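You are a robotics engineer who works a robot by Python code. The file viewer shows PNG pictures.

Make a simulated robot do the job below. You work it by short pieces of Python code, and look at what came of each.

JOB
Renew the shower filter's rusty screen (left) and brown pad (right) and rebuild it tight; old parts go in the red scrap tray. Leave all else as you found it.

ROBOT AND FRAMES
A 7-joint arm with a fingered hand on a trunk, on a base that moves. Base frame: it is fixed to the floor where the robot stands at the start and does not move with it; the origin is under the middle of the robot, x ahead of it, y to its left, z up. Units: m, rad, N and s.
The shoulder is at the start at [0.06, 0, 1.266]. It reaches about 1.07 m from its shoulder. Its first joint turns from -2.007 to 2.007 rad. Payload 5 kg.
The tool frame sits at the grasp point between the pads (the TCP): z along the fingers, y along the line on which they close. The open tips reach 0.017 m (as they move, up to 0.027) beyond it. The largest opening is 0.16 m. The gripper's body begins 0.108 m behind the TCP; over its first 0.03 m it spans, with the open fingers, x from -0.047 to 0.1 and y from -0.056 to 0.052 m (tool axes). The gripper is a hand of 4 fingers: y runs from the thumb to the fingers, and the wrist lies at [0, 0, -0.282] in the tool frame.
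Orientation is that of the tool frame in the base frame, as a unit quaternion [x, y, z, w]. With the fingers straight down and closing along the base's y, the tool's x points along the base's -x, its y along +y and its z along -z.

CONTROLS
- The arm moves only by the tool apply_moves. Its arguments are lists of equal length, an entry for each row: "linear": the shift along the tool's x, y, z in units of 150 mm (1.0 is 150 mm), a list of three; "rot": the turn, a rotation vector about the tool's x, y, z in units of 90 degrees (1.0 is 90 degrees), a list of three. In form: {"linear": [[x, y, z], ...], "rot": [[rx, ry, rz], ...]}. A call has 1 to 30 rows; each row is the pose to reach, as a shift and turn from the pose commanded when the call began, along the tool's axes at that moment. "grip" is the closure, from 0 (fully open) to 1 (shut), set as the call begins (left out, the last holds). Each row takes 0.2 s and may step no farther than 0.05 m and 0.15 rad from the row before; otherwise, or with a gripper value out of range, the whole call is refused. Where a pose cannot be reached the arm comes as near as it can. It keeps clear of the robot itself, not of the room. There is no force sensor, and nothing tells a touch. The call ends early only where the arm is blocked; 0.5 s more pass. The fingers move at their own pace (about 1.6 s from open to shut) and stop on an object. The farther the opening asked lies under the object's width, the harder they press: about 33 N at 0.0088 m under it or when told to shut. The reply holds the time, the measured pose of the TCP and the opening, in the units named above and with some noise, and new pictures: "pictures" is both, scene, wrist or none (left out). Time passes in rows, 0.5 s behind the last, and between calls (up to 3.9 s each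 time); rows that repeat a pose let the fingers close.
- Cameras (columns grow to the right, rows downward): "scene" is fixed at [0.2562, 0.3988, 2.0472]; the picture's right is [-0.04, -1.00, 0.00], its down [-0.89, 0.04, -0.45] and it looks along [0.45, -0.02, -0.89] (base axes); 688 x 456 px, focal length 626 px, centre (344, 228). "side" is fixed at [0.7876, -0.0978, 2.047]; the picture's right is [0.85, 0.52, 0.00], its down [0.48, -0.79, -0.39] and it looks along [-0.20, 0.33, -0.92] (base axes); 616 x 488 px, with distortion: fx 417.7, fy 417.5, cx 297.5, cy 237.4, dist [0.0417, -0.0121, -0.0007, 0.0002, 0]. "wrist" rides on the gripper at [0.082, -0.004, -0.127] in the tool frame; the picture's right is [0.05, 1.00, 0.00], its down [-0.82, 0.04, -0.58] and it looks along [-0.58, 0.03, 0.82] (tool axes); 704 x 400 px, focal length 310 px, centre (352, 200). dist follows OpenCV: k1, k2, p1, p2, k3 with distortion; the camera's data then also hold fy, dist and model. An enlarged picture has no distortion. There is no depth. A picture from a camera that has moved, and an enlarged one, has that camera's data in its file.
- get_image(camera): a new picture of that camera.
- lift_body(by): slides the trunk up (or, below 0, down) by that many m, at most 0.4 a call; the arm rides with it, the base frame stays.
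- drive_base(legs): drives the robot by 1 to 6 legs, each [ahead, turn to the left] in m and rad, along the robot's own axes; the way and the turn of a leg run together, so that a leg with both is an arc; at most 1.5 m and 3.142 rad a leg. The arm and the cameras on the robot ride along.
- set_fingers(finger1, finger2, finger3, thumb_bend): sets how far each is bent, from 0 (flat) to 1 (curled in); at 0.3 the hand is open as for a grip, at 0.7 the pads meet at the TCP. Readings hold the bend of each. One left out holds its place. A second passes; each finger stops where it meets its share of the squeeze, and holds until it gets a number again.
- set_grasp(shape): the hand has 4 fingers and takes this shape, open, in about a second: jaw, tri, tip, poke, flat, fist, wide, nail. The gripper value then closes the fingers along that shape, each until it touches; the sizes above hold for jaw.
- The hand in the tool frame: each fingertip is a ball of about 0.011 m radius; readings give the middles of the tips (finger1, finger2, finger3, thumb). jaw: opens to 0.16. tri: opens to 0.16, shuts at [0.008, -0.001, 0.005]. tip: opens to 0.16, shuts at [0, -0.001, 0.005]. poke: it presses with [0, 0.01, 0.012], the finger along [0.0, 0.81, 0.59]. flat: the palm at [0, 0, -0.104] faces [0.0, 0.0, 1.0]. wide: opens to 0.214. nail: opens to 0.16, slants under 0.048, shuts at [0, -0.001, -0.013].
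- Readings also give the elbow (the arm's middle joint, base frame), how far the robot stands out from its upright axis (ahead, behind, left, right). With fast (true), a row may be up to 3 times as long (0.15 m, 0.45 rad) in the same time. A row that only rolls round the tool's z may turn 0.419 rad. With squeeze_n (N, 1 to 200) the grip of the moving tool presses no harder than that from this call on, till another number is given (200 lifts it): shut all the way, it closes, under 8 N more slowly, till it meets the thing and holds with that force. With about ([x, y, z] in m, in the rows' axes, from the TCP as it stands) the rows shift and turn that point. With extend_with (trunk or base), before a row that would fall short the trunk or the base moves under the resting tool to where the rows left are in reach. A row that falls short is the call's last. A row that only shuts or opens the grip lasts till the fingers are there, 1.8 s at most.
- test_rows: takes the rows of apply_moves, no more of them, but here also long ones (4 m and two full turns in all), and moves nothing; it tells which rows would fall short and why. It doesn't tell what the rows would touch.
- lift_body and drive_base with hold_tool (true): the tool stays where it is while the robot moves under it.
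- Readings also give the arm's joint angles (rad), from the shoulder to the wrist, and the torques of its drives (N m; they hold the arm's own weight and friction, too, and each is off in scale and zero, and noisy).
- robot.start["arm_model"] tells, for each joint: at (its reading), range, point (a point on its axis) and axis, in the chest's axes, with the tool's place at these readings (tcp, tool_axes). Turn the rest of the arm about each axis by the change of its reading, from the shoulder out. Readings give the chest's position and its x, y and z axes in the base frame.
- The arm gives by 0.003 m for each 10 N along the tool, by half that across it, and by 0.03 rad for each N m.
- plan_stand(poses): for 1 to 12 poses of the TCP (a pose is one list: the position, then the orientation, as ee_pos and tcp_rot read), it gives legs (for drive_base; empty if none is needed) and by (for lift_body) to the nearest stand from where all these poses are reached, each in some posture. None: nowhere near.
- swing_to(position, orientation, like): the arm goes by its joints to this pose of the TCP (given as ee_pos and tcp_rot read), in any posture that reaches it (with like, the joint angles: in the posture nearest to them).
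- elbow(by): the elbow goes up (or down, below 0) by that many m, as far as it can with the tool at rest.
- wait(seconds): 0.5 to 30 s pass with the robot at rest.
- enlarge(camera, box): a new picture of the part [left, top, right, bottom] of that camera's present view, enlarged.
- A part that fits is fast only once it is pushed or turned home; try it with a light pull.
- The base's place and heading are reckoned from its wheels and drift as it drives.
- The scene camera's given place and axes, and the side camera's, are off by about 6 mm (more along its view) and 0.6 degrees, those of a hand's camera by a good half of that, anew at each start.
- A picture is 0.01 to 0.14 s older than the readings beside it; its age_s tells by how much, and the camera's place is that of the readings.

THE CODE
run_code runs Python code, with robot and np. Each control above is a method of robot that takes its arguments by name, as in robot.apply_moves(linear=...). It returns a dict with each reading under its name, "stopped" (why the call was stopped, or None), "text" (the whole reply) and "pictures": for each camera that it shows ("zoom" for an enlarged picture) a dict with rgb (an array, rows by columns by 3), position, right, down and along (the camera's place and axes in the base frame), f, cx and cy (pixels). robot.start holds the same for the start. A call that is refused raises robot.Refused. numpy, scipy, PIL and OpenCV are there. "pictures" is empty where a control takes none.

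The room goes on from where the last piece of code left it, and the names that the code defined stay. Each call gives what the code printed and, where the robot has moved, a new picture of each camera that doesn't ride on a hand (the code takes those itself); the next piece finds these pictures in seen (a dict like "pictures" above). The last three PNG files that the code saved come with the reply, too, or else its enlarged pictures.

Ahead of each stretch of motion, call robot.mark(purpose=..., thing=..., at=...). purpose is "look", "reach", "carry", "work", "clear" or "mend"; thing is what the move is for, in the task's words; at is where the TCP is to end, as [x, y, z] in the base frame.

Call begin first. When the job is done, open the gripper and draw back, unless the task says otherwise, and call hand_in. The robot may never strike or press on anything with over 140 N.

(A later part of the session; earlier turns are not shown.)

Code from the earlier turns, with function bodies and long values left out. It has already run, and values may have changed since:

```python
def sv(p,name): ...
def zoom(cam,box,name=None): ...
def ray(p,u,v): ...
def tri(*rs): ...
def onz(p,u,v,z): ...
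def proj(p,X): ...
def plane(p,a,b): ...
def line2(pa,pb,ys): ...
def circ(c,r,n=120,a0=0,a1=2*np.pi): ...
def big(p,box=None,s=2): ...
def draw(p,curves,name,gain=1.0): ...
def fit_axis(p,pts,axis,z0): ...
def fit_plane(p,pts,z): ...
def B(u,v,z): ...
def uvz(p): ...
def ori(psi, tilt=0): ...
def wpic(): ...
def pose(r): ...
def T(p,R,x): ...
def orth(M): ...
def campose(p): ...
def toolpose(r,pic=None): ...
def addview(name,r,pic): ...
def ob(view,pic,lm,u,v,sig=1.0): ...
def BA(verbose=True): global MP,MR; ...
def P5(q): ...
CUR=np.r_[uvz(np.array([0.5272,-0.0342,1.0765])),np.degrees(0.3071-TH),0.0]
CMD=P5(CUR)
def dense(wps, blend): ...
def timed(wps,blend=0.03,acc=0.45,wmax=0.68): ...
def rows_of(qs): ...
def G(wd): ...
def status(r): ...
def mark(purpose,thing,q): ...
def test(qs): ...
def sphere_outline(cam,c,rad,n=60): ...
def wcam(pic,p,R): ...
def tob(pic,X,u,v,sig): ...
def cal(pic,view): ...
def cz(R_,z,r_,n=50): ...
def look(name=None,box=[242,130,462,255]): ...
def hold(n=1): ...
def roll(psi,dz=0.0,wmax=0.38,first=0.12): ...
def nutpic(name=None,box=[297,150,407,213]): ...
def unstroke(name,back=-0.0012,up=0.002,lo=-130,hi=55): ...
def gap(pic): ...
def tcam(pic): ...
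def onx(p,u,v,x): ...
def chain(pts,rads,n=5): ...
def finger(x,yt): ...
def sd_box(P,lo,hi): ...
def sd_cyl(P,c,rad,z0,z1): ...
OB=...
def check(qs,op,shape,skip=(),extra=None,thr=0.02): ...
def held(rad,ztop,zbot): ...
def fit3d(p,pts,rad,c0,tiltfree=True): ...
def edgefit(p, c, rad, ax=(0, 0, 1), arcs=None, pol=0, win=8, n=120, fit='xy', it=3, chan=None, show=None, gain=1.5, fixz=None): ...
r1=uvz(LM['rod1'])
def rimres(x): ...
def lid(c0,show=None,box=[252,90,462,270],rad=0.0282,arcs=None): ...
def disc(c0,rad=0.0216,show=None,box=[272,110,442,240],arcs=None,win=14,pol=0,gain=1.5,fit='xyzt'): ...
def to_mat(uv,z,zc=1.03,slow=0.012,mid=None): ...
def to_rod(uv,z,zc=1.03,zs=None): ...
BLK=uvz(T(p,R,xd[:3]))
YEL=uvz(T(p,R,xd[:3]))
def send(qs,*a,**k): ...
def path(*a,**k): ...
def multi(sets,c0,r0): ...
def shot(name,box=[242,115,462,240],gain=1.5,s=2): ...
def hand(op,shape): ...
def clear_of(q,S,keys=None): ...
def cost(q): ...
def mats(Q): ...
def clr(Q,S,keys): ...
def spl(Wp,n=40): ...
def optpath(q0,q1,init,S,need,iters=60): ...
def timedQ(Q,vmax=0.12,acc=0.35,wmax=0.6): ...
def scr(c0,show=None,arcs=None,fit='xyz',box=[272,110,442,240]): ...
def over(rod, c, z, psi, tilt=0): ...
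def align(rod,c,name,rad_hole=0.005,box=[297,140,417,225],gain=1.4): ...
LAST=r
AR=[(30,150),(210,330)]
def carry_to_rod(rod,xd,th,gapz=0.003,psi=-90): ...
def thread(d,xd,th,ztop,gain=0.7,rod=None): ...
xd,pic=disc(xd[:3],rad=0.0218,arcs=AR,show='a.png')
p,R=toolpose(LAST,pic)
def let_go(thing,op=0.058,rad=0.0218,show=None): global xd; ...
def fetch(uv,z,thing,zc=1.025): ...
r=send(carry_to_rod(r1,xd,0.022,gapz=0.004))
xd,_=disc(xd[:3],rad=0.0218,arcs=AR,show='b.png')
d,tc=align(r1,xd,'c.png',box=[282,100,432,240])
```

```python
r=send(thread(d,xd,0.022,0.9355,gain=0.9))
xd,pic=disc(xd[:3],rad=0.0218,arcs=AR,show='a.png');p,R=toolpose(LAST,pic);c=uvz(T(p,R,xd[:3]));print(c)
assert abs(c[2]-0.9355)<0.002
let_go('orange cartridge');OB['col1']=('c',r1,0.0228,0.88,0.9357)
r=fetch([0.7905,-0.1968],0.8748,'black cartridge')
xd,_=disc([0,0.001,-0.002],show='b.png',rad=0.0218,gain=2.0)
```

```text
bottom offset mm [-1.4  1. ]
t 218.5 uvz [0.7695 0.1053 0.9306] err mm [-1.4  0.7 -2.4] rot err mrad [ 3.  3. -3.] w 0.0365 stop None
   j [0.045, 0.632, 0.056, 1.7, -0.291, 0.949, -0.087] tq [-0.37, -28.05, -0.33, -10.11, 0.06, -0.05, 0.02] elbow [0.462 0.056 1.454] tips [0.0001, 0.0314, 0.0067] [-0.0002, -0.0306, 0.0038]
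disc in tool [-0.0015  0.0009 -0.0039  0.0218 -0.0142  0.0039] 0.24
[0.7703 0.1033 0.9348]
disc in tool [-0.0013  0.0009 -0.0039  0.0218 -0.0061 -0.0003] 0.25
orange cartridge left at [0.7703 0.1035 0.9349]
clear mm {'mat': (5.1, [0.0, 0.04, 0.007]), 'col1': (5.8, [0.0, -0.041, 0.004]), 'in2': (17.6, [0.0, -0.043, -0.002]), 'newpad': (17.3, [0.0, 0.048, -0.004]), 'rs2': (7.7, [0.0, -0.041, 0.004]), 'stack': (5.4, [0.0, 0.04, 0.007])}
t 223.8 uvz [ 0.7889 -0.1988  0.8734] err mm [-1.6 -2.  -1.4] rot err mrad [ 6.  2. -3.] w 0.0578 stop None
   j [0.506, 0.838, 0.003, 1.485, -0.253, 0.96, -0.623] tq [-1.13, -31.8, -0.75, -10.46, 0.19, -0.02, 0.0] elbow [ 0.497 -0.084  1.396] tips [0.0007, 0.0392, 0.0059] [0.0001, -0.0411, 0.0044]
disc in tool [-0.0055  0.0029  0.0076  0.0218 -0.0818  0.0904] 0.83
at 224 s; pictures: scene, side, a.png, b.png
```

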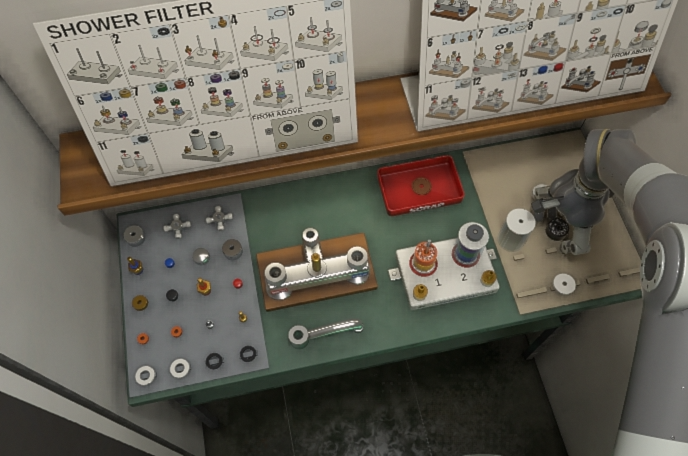

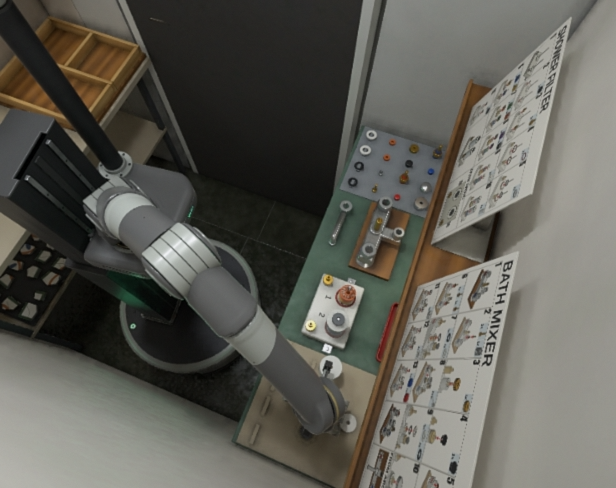

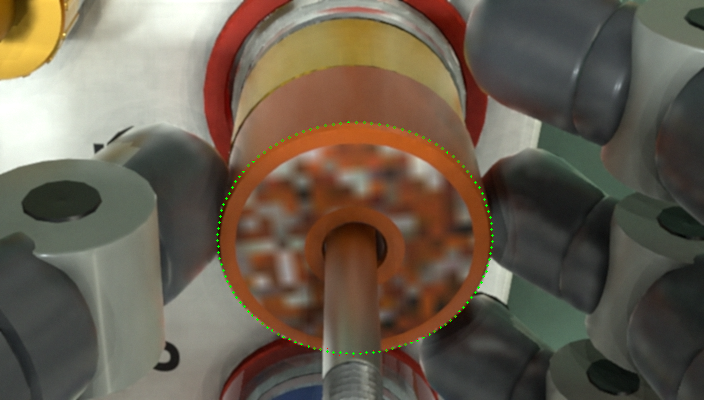

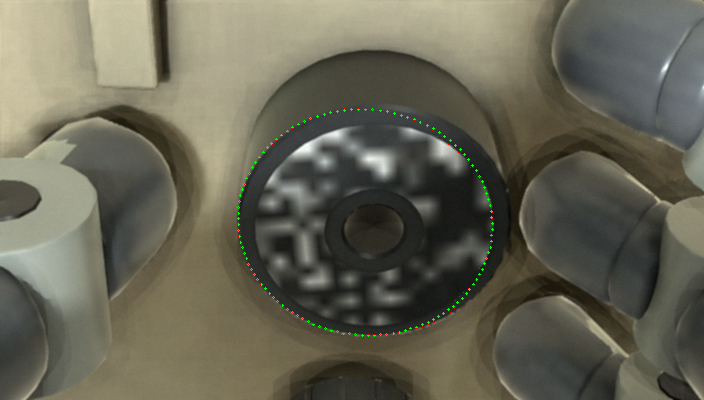

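```python
xd,_=disc([0.0008,0.0038,-0.002],rad=0.0218,win=6)
mark('carry','black cartridge',[0.769,0.104,0.956])
r=send(hold(1),grip=G(0.035),sq=8,quiet=True);print(r['fingertips'])
xd,_=disc([xd[0],0.0025,xd[2]],rad=0.0218,arcs=AR,win=8,show='a.png',gain=2.0)
assert abs(xd[0])<0.003 and abs(xd[2]+0.002)<0.002 and abs(xd[4])<0.05 and abs(xd[5])<0.05
OB.pop('stack')
r=send(carry_to_rod(r1,xd,0.022,gapz=0.004))
xd,_=disc(xd[:3],rad=0.0218,arcs=AR,show='b.png',win=8,gain=2.0)
d,tc=align(r1,xd,'c.png',box=[282,100,432,240])
```

```text
disc in tool [ 0.0007  0.0039 -0.0017  0.0218  0.0023  0.0104] 0.25
[[0.0298, 0.0278, 0.0047], [0.0002, 0.0326, 0.006], [-0.0298, 0.0277, 0.0059], [-0.0003, -0.029, 0.0027]]
disc in tool [ 0.0009  0.0032 -0.0024  0.0218  0.0027 -0.0167] 0.24
clear mm {'mat': (3.2, [0.022, 0.0, 0.02]), 'rod1': (16.3, [0.011, 0.019, 0.02]), 'rs2': (7.9, [0.0, -0.032, 0.004]), 'nut1': (15.7, [-0.03, 0.031, 0.006])}
t 229.2 uvz [0.7674 0.104  1.012 ] err mm [-0.7  1.2 -0.2] rot err mrad [ 3.  3. -3.] w 0.0377 stop None
   j [0.049, 0.51, 0.058, 1.665, -0.339, 1.136, -0.155] tq [-0.32, -26.85, -0.06, -11.34, 0.17, -0.06, -0.05] elbow [0.427 0.049 1.483] tips [-0.0001, 0.0329, 0.007] [-0.0003, -0.029, 0.0027]
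disc in tool [ 0.0019  0.0032 -0.0043  0.0218  0.0424 -0.0065] 0.66
rod top in tool [-0.0007  0.0037  0.0245] part top minus rod top, uvz mm [-0.4  2.6 28.8]
at 229 s; pictures: scene, side, a.png, b.png, c.png
```

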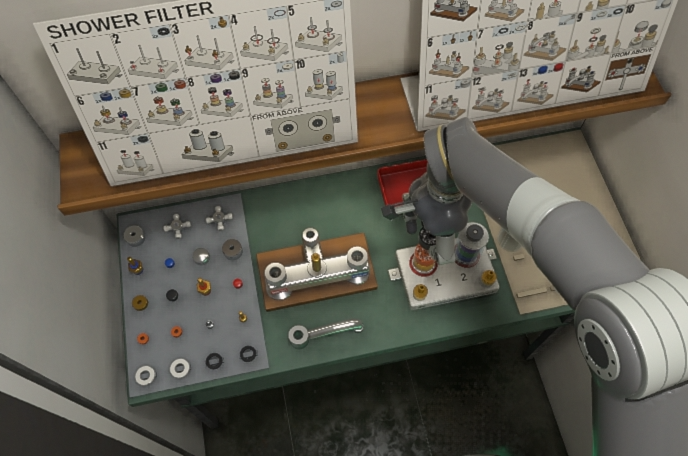

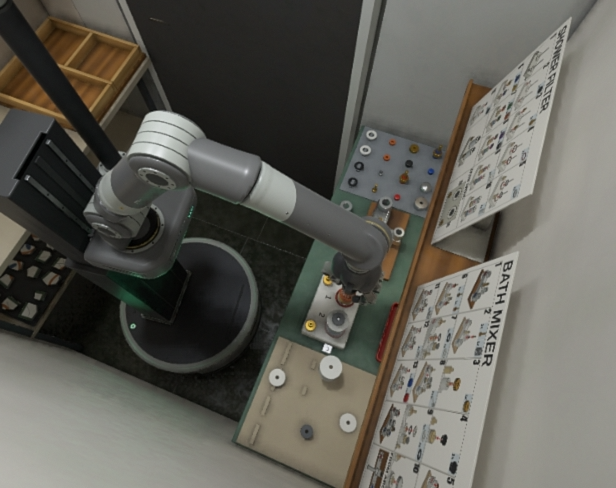

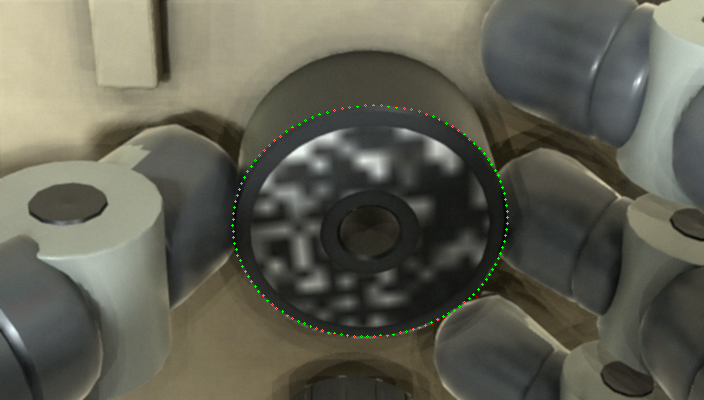

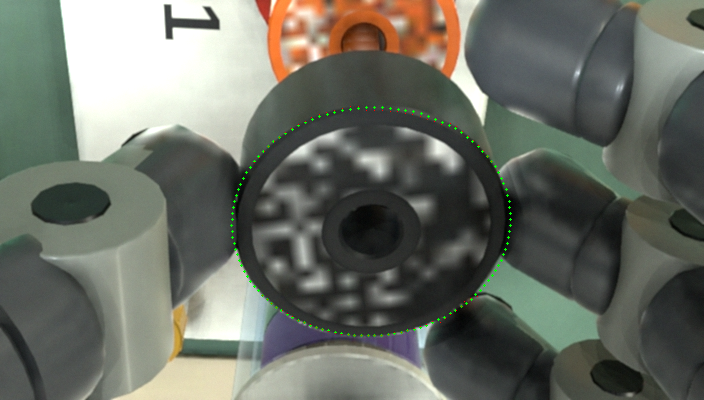

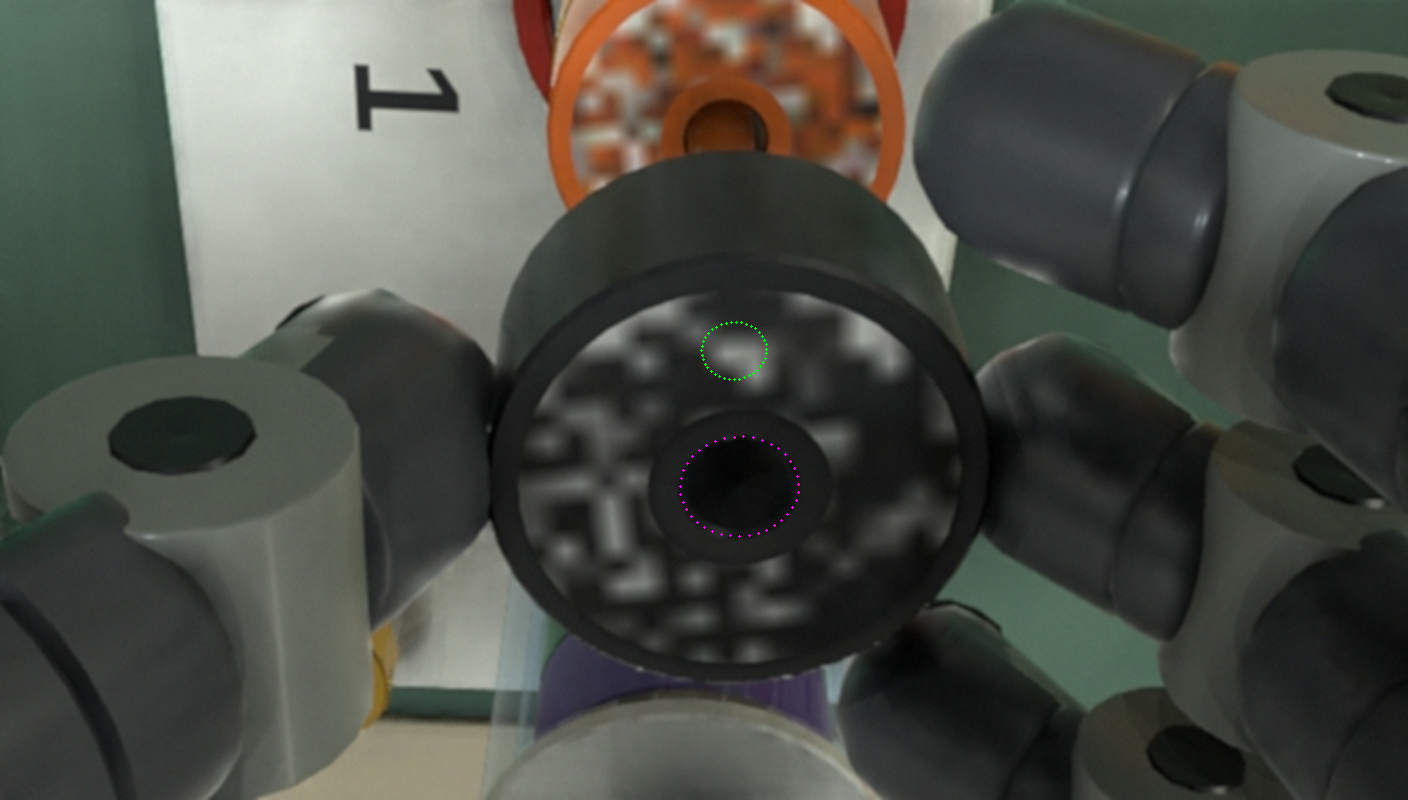

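```python
xd=np.array([0.0009,0.0032,-0.0023,0.0218,0.003,-0.012]);d=np.array([-0.0005,0.0016,0])
r=send(thread(d,xd,0.022,0.9572,gain=0.75))
xd,pic=disc(xd[:3],rad=0.0218,arcs=AR,show='a.png',win=7,gain=2.0);p,R=toolpose(LAST,pic);c=uvz(T(p,R,xd[:3]));print(c)
assert abs(c[2]-0.9572)<0.0025
let_go('black cartridge');OB['col1']=('c',r1,0.0228,0.88,0.9575)
r=fetch([0.6708,-0.1672],0.8745,'white pad of the left filter column')
xd,_=disc([0,0.001,0.004],show='b.png',rad=0.0216,win=8,arcs=[(150,30)])
pic=shot('c.png')
```

```text
bottom offset mm [-0.7  1.6]
t 231.2 uvz [0.769  0.1023 0.9547] err mm [ 0.5  0.7 -1.3] rot err mrad [ 6.  2. -3.] w 0.0374 stop None
   j [0.049, 0.59, 0.056, 1.696, -0.302, 1.0, -0.112] tq [-0.07, -27.0, -1.26, -11.11, -0.32, -0.54, -0.06] elbow [0.451 0.052 1.465] tips [-0.0002, 0.0328, 0.0054] [-0.0003, -0.0295, 0.0031]
disc in tool [ 0.0012  0.0025 -0.0023  0.0218 -0.0086 -0.0051] 0.3
[0.7712 0.1032 0.9575]
disc in tool [ 0.001   0.0022 -0.0022  0.0218  0.0011  0.0022] 0.24
black cartridge left at [0.7711 0.1031 0.9573]
clear mm {'mat': (4.8, [0.0, 0.04, 0.007]), 'rod2': (19.8, [0.03, 0.04, 0.007]), 'col1': (4.4, [0.0, 0.04, 0.007]), 'nut2': (19.3, [0.0, 0.04, 0.007]), 'pad1': (5.3, [0.0, 0.04, 0.007])}
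t 236.3 uvz [ 0.6703 -0.1666  0.8735] err mm [-0.5  0.6 -1. ] rot err mrad [-3.  0.  1.] w 0.0578 stop None
   j [0.518, 0.611, -0.014, 1.941, -0.166, 0.684, -0.581] tq [-0.32, -24.69, -0.81, -8.8, 0.06, -0.02, -0.05] elbow [ 0.442 -0.067  1.46 ] tips [0.0004, 0.0392, 0.0066] [0.0004, -0.0404, 0.0039]
disc in tool [ 0.0019  0.0026  0.0034  0.0216 -0.0196 -0.0106] 0.26
at 236 s; pictures: scene, side, a.png, b.png, c.png
```

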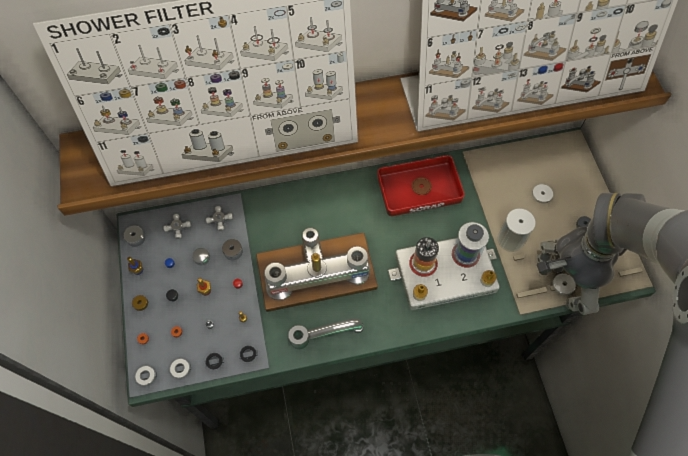

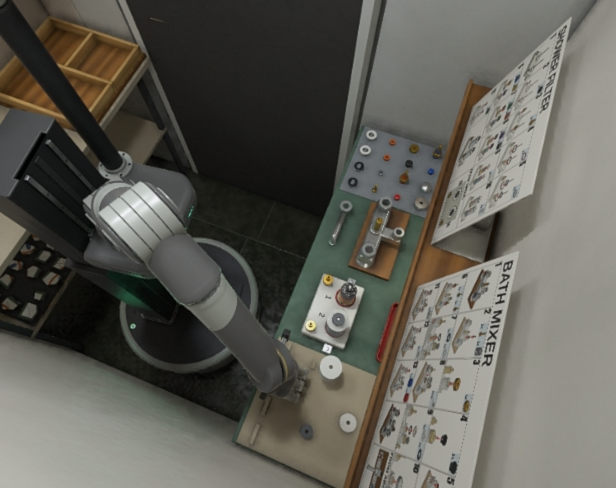

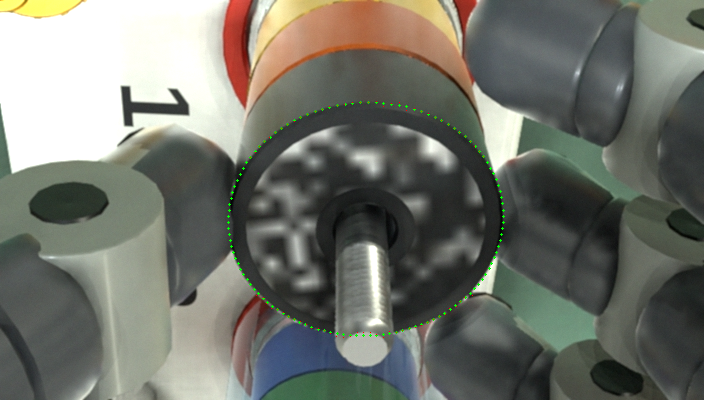

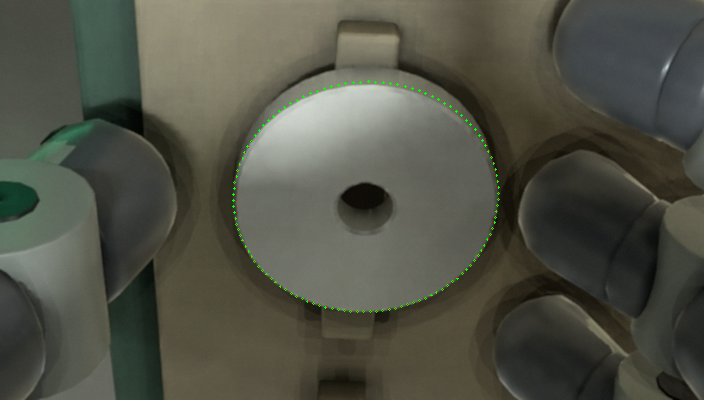

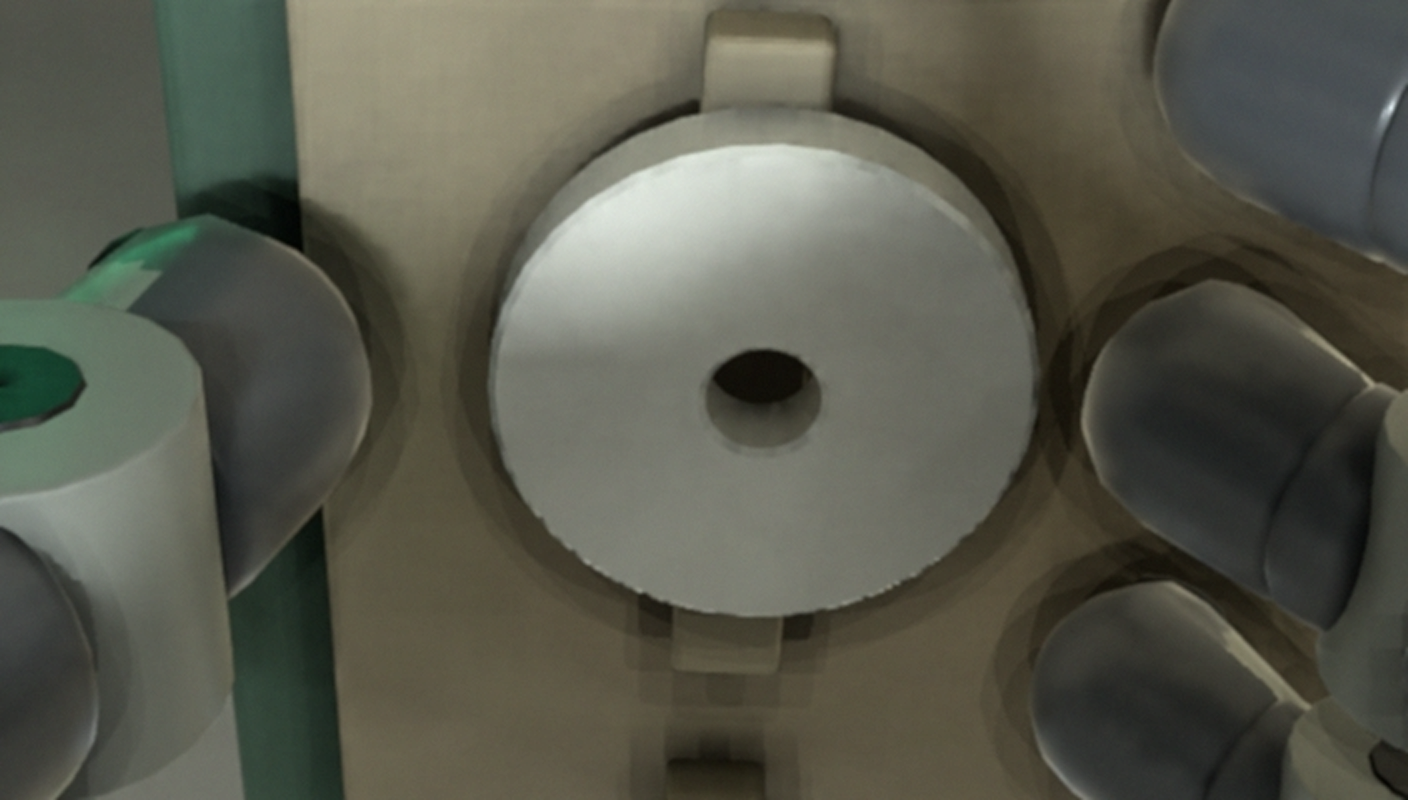

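```python
mark('carry','white pad of the left filter column',[0.769,0.104,0.971])
r=send(hold(1)+[CUR+np.array([0,0,z_,0,0]) for z_ in (0.003,0.010,0.018,0.022)],grip=G(0.035),sq=6);print(r['fingertips'])
xd,_=disc([0.001,0.0018,0.0042],rad=0.0216,arcs=AR,win=7,show='a.png')
assert abs(xd[0])<0.003 and abs(xd[2]-0.004)<0.003 and abs(xd[4])<0.07 and abs(xd[5])<0.07
OB.pop('pad1')
r=send(carry_to_rod(r1,xd,0.0085,gapz=0.0035))
xd,_=disc(xd[:3],rad=0.0216,arcs=AR,show='b.png',win=7)
d,tc=align(r1,xd,'c.png',box=[282,100,432,240])
```

```text
t 238.5 uvz [ 0.6682 -0.1672  0.8957] err mm [-2.6  0.  -0.8] rot err mrad [-3.  0.  1.] w 0.0363 stop None
   j [0.518, 0.567, -0.016, 1.943, -0.18, 0.733, -0.595] tq [-0.28, -24.31, -1.21, -9.04, -0.1, 0.15, -0.05] elbow [ 0.427 -0.061  1.471] tips [0.0001, 0.0306, 0.0073] [0.0, -0.0314, 0.0035]
[[0.0297, 0.0261, 0.0064], [0.0001, 0.0306, 0.0073], [-0.029, 0.0246, 0.0049], [0.0, -0.0314, 0.0035]]
disc in tool [ 0.0021  0.0013  0.0041  0.0216 -0.0075 -0.0089] 0.26
clear mm {'rod1': (16.5, [0.019, 0.011, 0.013])}
t 242.0 uvz [0.7697 0.1014 1.0031] err mm [ 0.  -0.3 -1.6] rot err mrad [2. 1. 1.] w 0.0363 stop None
   j [0.061, 0.525, 0.072, 1.663, -0.344, 1.119, -0.145] tq [0.33, -27.04, 0.27, -10.96, 0.11, -0.08, 0.05] elbow [0.431 0.049 1.483] tips [0.0001, 0.0306, 0.0073] [0.0, -0.0314, 0.0035]
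disc in tool [ 0.0016  0.0011  0.005   0.0216 -0.0188  0.0065] 0.26
rod top in tool [0.0014 0.0004 0.0162] part top minus rod top, uvz mm [ 0.7  0.1 11.2]
at 242 s; pictures: scene, side, a.png, b.png, c.png
```

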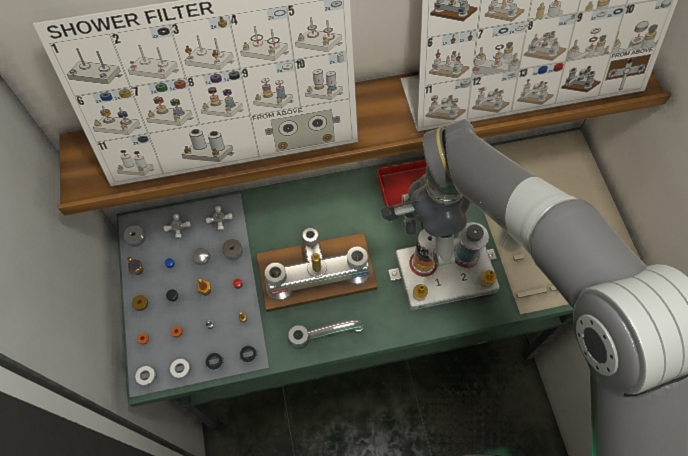

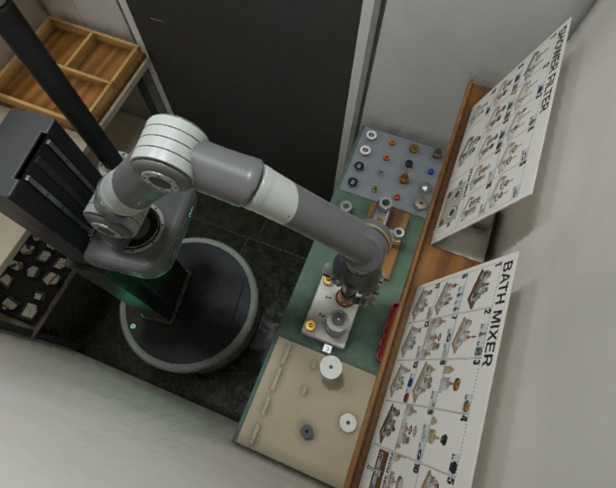

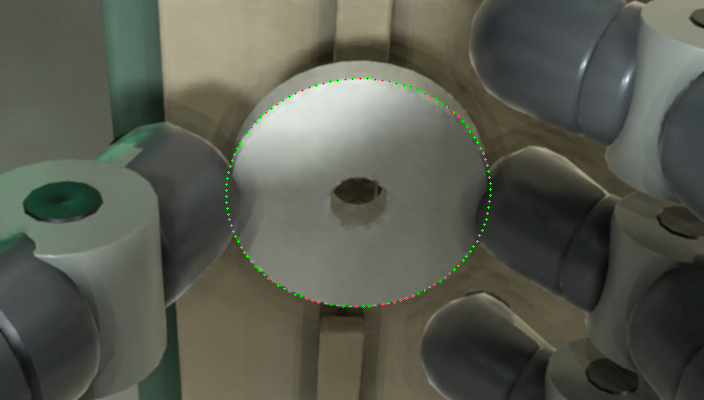

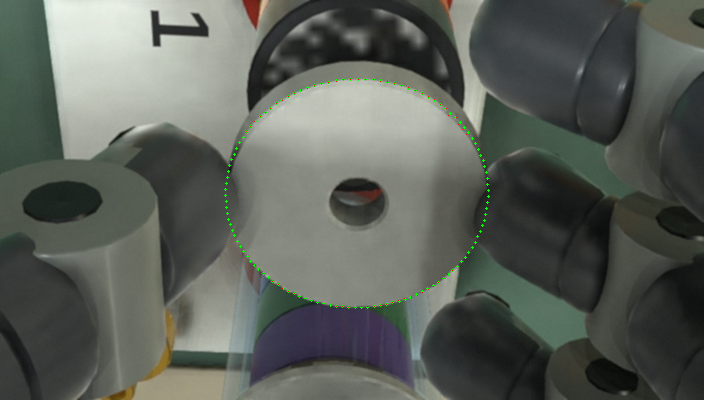

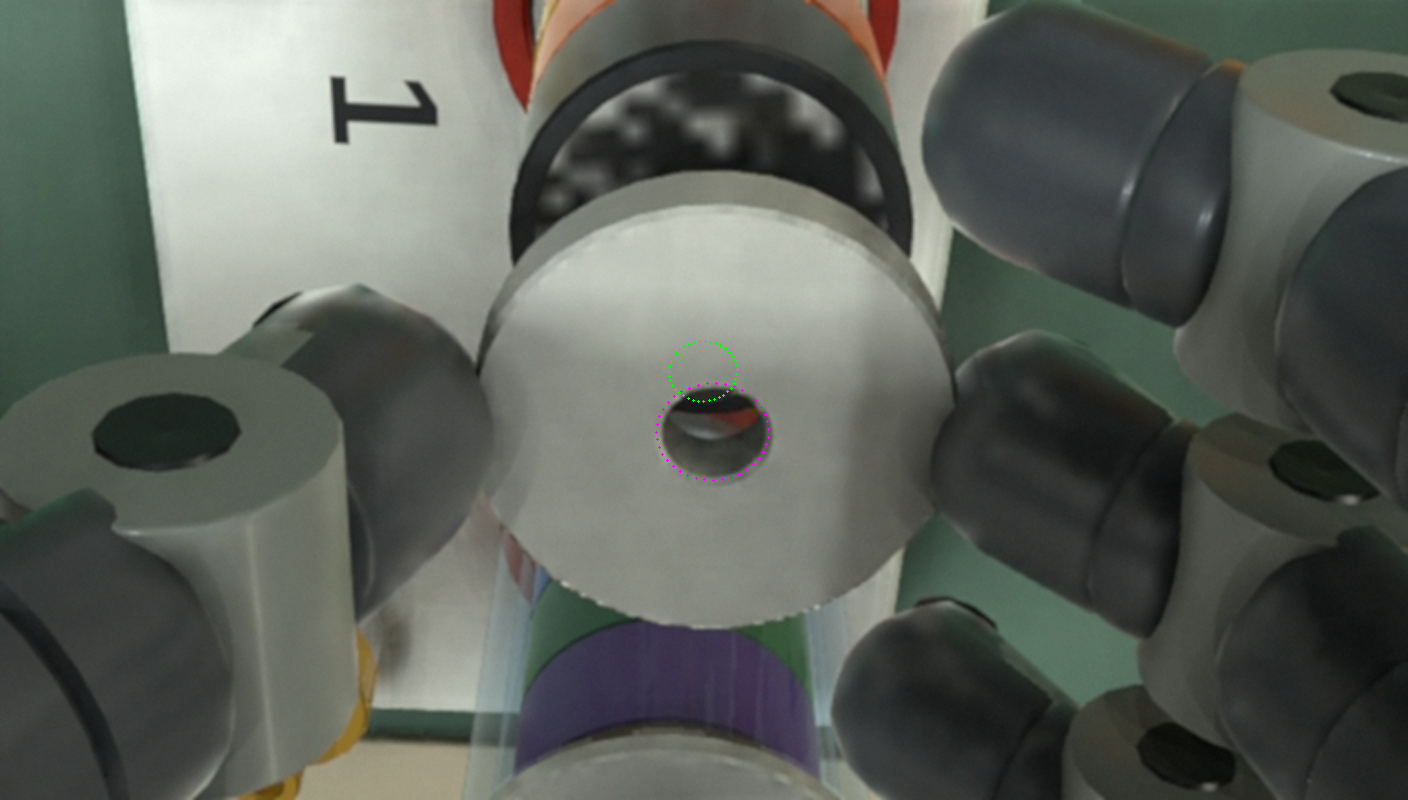

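```python
xd[:3]=[0.0019,0.0012,0.0045]
r=send(thread(d,xd,0.0085,0.9657,gain=0.7))
xd,pic=disc(xd[:3],rad=0.0216,arcs=AR,show='a.png',win=7);p,R=toolpose(LAST,pic);c=uvz(T(p,R,xd[:3]));print(c)
assert abs(c[2]-0.9657)<0.0025
let_go('white pad of the left filter column',op=0.056,rad=0.0216);OB['col1']=('c',r1,0.0228,0.88,0.966)
N2=[0.7706,0.0137,0.9917,-130,0]
qs=path(([CUR[0],CUR[1],1.022,-90,0],0.1,0.012),([N2[0],N2[1],1.026,-130,0],0.15,0.012),([*N2[:2],1.0,-130,0],0.08,0.001),(N2,0.04));check(qs,0.056,'jaw')
mark('reach','nut of the right filter column',N2)
r=send(qs)
def nut(c0,show=None,arcs=[(20,160),(215,325)],fit='xyzt',win=8):
    pic=zoom('wrist',[282,125,422,225]);tc=tcam(pic)
    x,e=edgefit(tc,c0,0.0157,fit='xyz',win=win,arcs=arcs)
    x,e=edgefit(tc,x[:3],0.0157,fit=fit,win=4,arcs=arcs,show=show,gain=2.0);print('nut in tool',x,round(e,2));return x,pic
xn,_=nut([0,0,0.003],'b.png',arcs=None);pic=shot('c.png')
```

```text
bottom offset mm [0.8 0. ]
t 243.6 uvz [0.7688 0.1031 0.9696] err mm [-0.3  1.4 -1.7] rot err mrad [ 3. -0.  1.] w 0.0363 stop None
   j [0.059, 0.569, 0.072, 1.689, -0.321, 1.033, -0.113] tq [-0.43, -26.18, 0.02, -10.77, 0.12, -0.02, 0.0] elbow [0.442 0.048 1.47 ] tips [0.0001, 0.0306, 0.0073] [0.0, -0.0314, 0.0035]
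disc in tool [ 0.0017  0.0012  0.0044  0.0216 -0.0192  0.0027] 0.26
[0.7698 0.105  0.9659]
disc in tool [0.0025 0.0012 0.0031 0.0216 0.0004 0.0016] 0.23
white pad of the left filter column left at [0.7698 0.1057 0.9671]
clear mm {'col1': (3.9, [0.0, 0.039, 0.007]), 'col2': (7.4, [0.0, 0.039, 0.007]), 'nut2': (11.5, [0.0, 0.039, 0.007])}
t 247.4 uvz [0.77   0.0132 0.9913] err mm [-0.6 -0.5 -0.4] rot err mrad [3. 3. 6.] w 0.0564 stop None
   j [0.087, 0.538, -0.098, 1.684, -0.225, 1.082, 0.325] tq [-0.53, -26.6, -1.56, -10.63, 0.1, -0.1, -0.08] elbow [0.435 0.037 1.478] tips [-0.0004, 0.0389, 0.0063] [-0.0004, -0.0413, 0.0039]
nut in tool [ 0.0015  0.0002 -0.0008  0.0157  0.0178  0.0042] 0.56
at 247 s; pictures: scene, side, a.png, b.png, c.png
```

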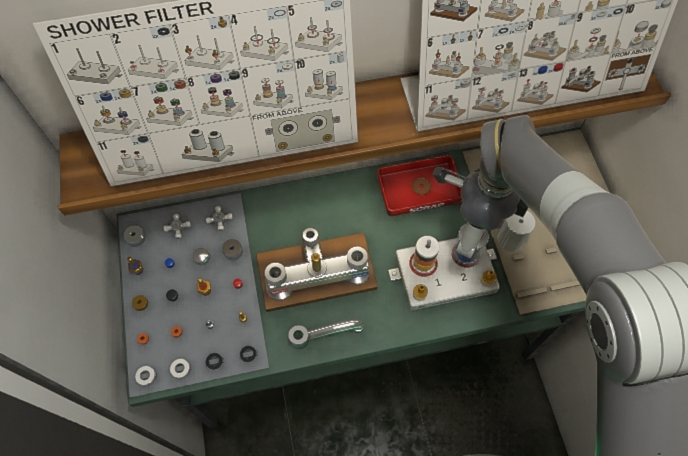

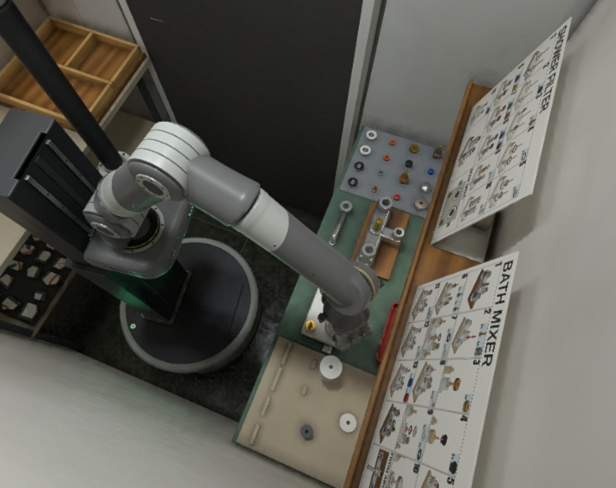

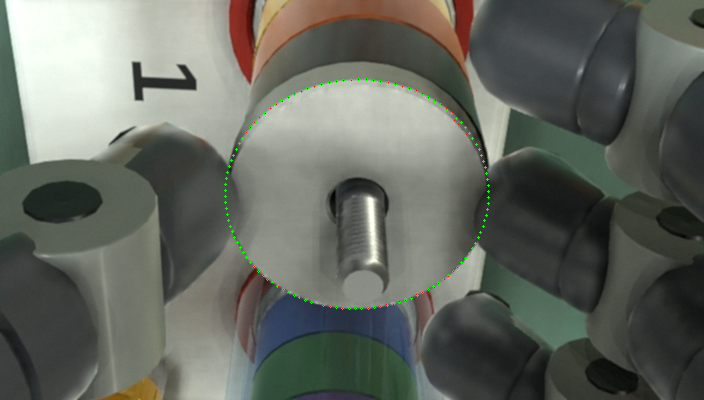

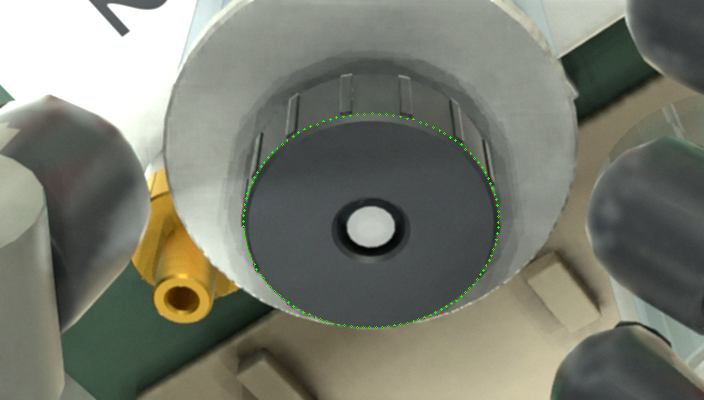

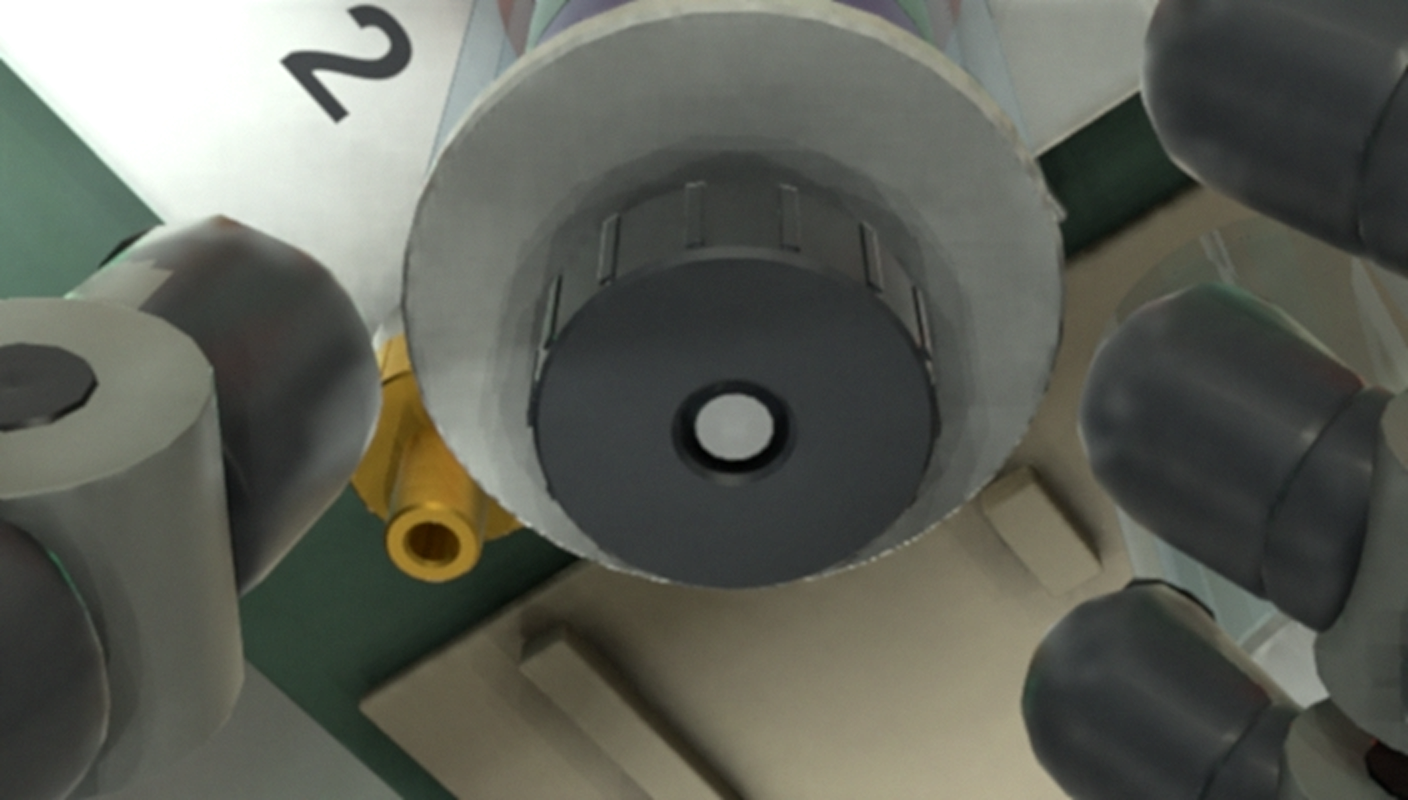

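```python
NP2=[nutpic()];print('tight gap',gap(NP2[0]))
mark('work','nut of the right filter column',CUR)
r=send([CUR+np.array([-0.0004,-0.0006,0,0,0])],quiet=True)
r=send(hold(1)+roll(55,dz=0.0008,first=0.08),grip=G(0.022),sq=200);print(r['fingertips'])
NP2.append(nutpic('a.png'));print(gap(NP2[-1]));pic=shot('b.png')
```

```text
tight gap (128, 232, 360, 382)
t 251.8 uvz [0.7706 0.0126 0.9907] err mm [ 0.4 -0.5 -1.8] rot err mrad [-1. -3.  9.] w 0.0235 stop None
   j [0.592, 0.6, 0.576, 1.686, -0.693, 1.134, -2.588] tq [-1.44, -23.46, 4.35, -8.59, 0.38, 1.03, -0.12] elbow [ 0.433 -0.062  1.465] tips [0.0001, 0.0251, 0.0063] [0.0004, -0.0254, 0.0038]
[[0.0309, 0.0176, 0.0044], [0.0001, 0.0251, 0.0063], [-0.0301, 0.0184, 0.0046], [0.0004, -0.0254, 0.0038]]
(135, 216, 351, 400)
at 252 s; pictures: scene, side, a.png, b.png
```

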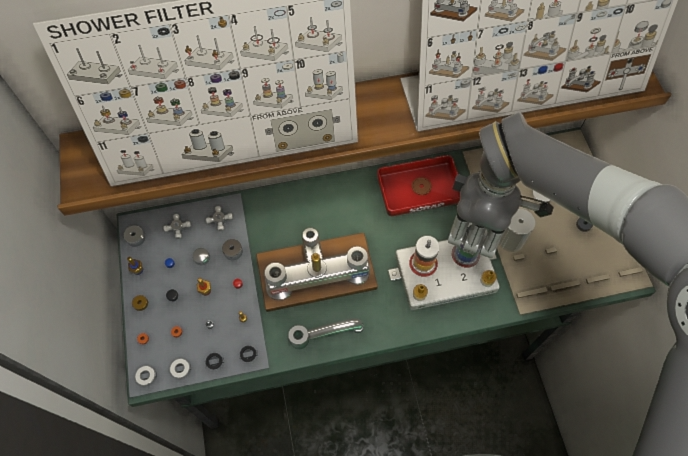

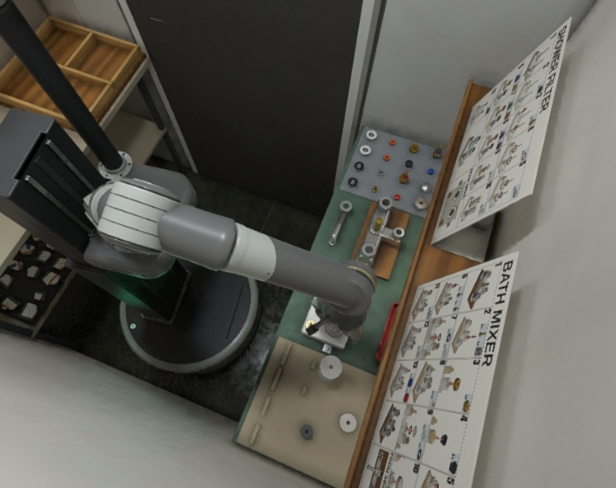

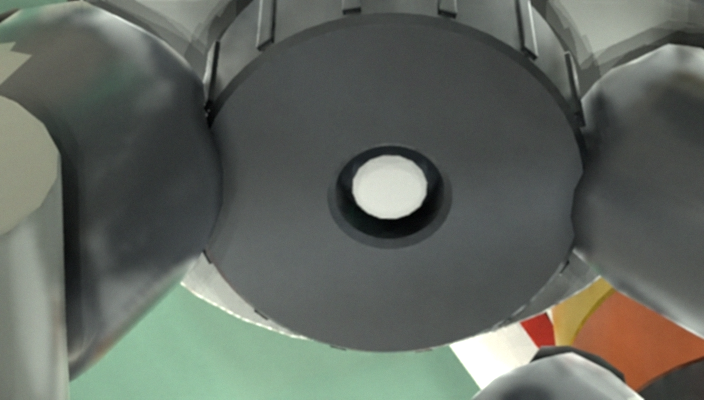

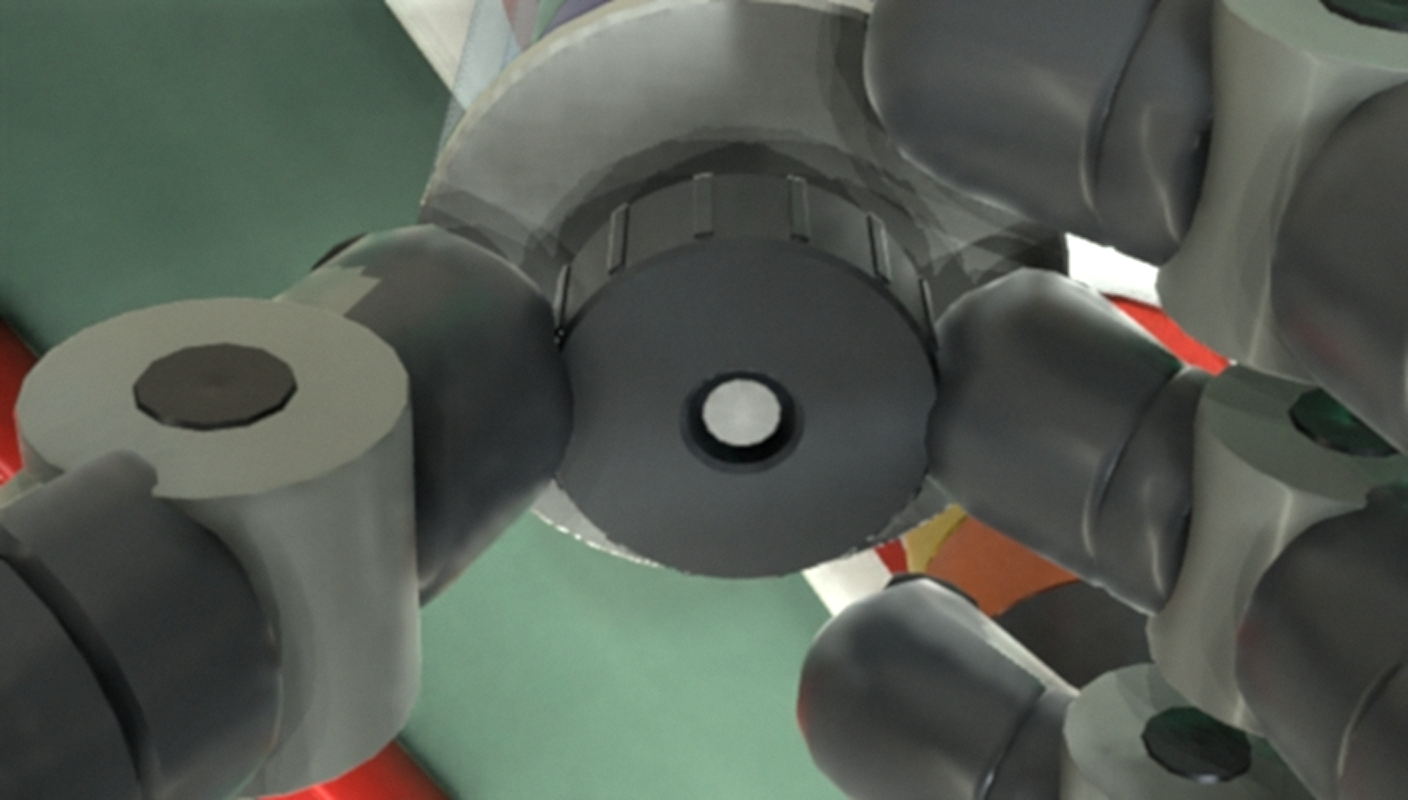

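```python
def stroke(z0,z1,lo=-130,hi=55,op=0.046,cl=0.022,quiet=True):
    send(hold(1)+roll(lo,dz=z0-CUR[2]),grip=G(op),quiet=True)
    return send(hold(1)+roll(hi,dz=z1-z0),grip=G(cl),quiet=quiet)
for k,z0 in enumerate([0.9918,0.9920,0.9923,0.9929,0.9936,0.9943]):
    r=stroke(z0,z0+0.0009);NP2.append(nutpic('a.png' if k<5 else 'b.png'));g=gap(NP2[-1]);print(k+2,g,r['grip_width'],np.round(uvz(pose(r)[0]-CMD[0])*1000,1),r['joint torques'])
    if not (2<=g[0]-gap(NP2[-2])[0]<=9): print('check');break
```

```text
2 (139, 213, 352, 400) 0.0238 [-0.2 -0.8 -0.6] [-1.31, -24.36, 4.41, -8.0, 0.55, 1.3, -0.04]
3 (142, 219, 361, 379) 0.0234 [ 0.2  0.3 -0.9] [0.56, -23.84, 3.16, -8.48, -0.02, 0.86, -0.05]
4 (148, 212, 360, 401) 0.0242 [ 0.7 -0.1 -0.4] [-0.73, -24.74, 3.91, -7.97, 0.5, 1.1, -0.06]
5 (151, 203, 354, 400) 0.023 [1.1 0.2 0. ] [-0.82, -24.04, 4.14, -9.34, 0.35, 0.8, -0.05]
6 (158, 201, 359, 400) 0.0238 [ 1.3 -0.6 -0.7] [-1.99, -23.79, 5.08, -8.15, 0.73, 0.71, -0.07]
7 (159, 204, 363, 402) 0.024 [ 1.4 -0.7  0.1] [-1.16, -24.37, 4.89, -8.65, 0.67, 0.82, -0.04]
check
at 294 s; pictures: scene, side, a.png, b.png
```

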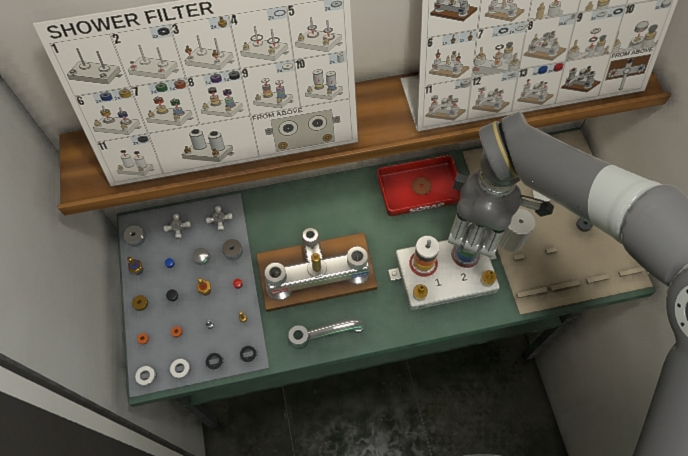

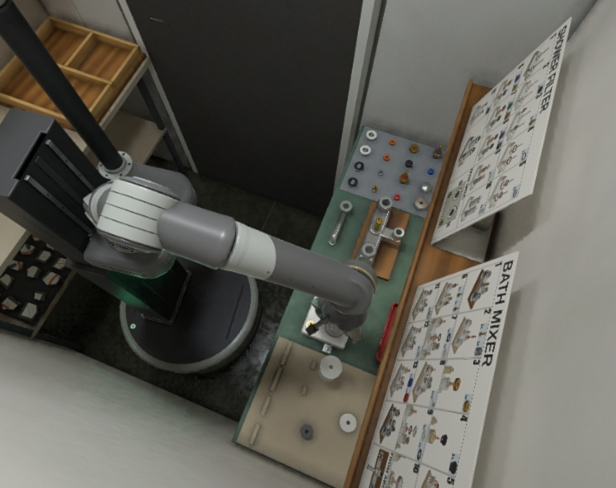

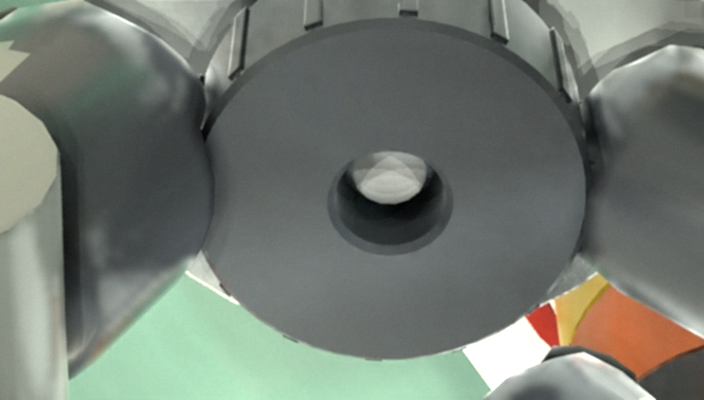

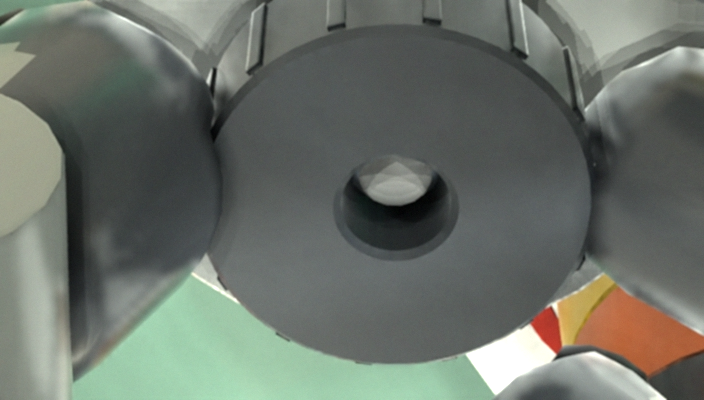

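```python
r=stroke(0.9952,0.999,quiet=False);NP2.append(nutpic('a.png'));print(gap(NP2[-1]))
xn,_=nut([0.001,0.001,0.0],'b.png')
```

```text
t 301.4 uvz [0.7707 0.0132 0.9977] err mm [ 0.5  0.1 -1.3] rot err mrad [-4. -2.  3.] w 0.0244 stop None
   j [0.585, 0.59, 0.567, 1.684, -0.682, 1.143, -2.595] tq [-0.94, -24.72, 4.65, -9.28, 0.54, 0.71, 0.01] elbow [ 0.43  -0.055  1.469] tips [0.0003, 0.025, 0.0072] [0.0003, -0.0254, 0.0042]
(175, 181, 356, 400)
nut in tool [ 0.0013  0.0012  0.0007  0.0157 -0.0264 -0.0252] 0.26
at 301 s; pictures: scene, side, a.png, b.png
```

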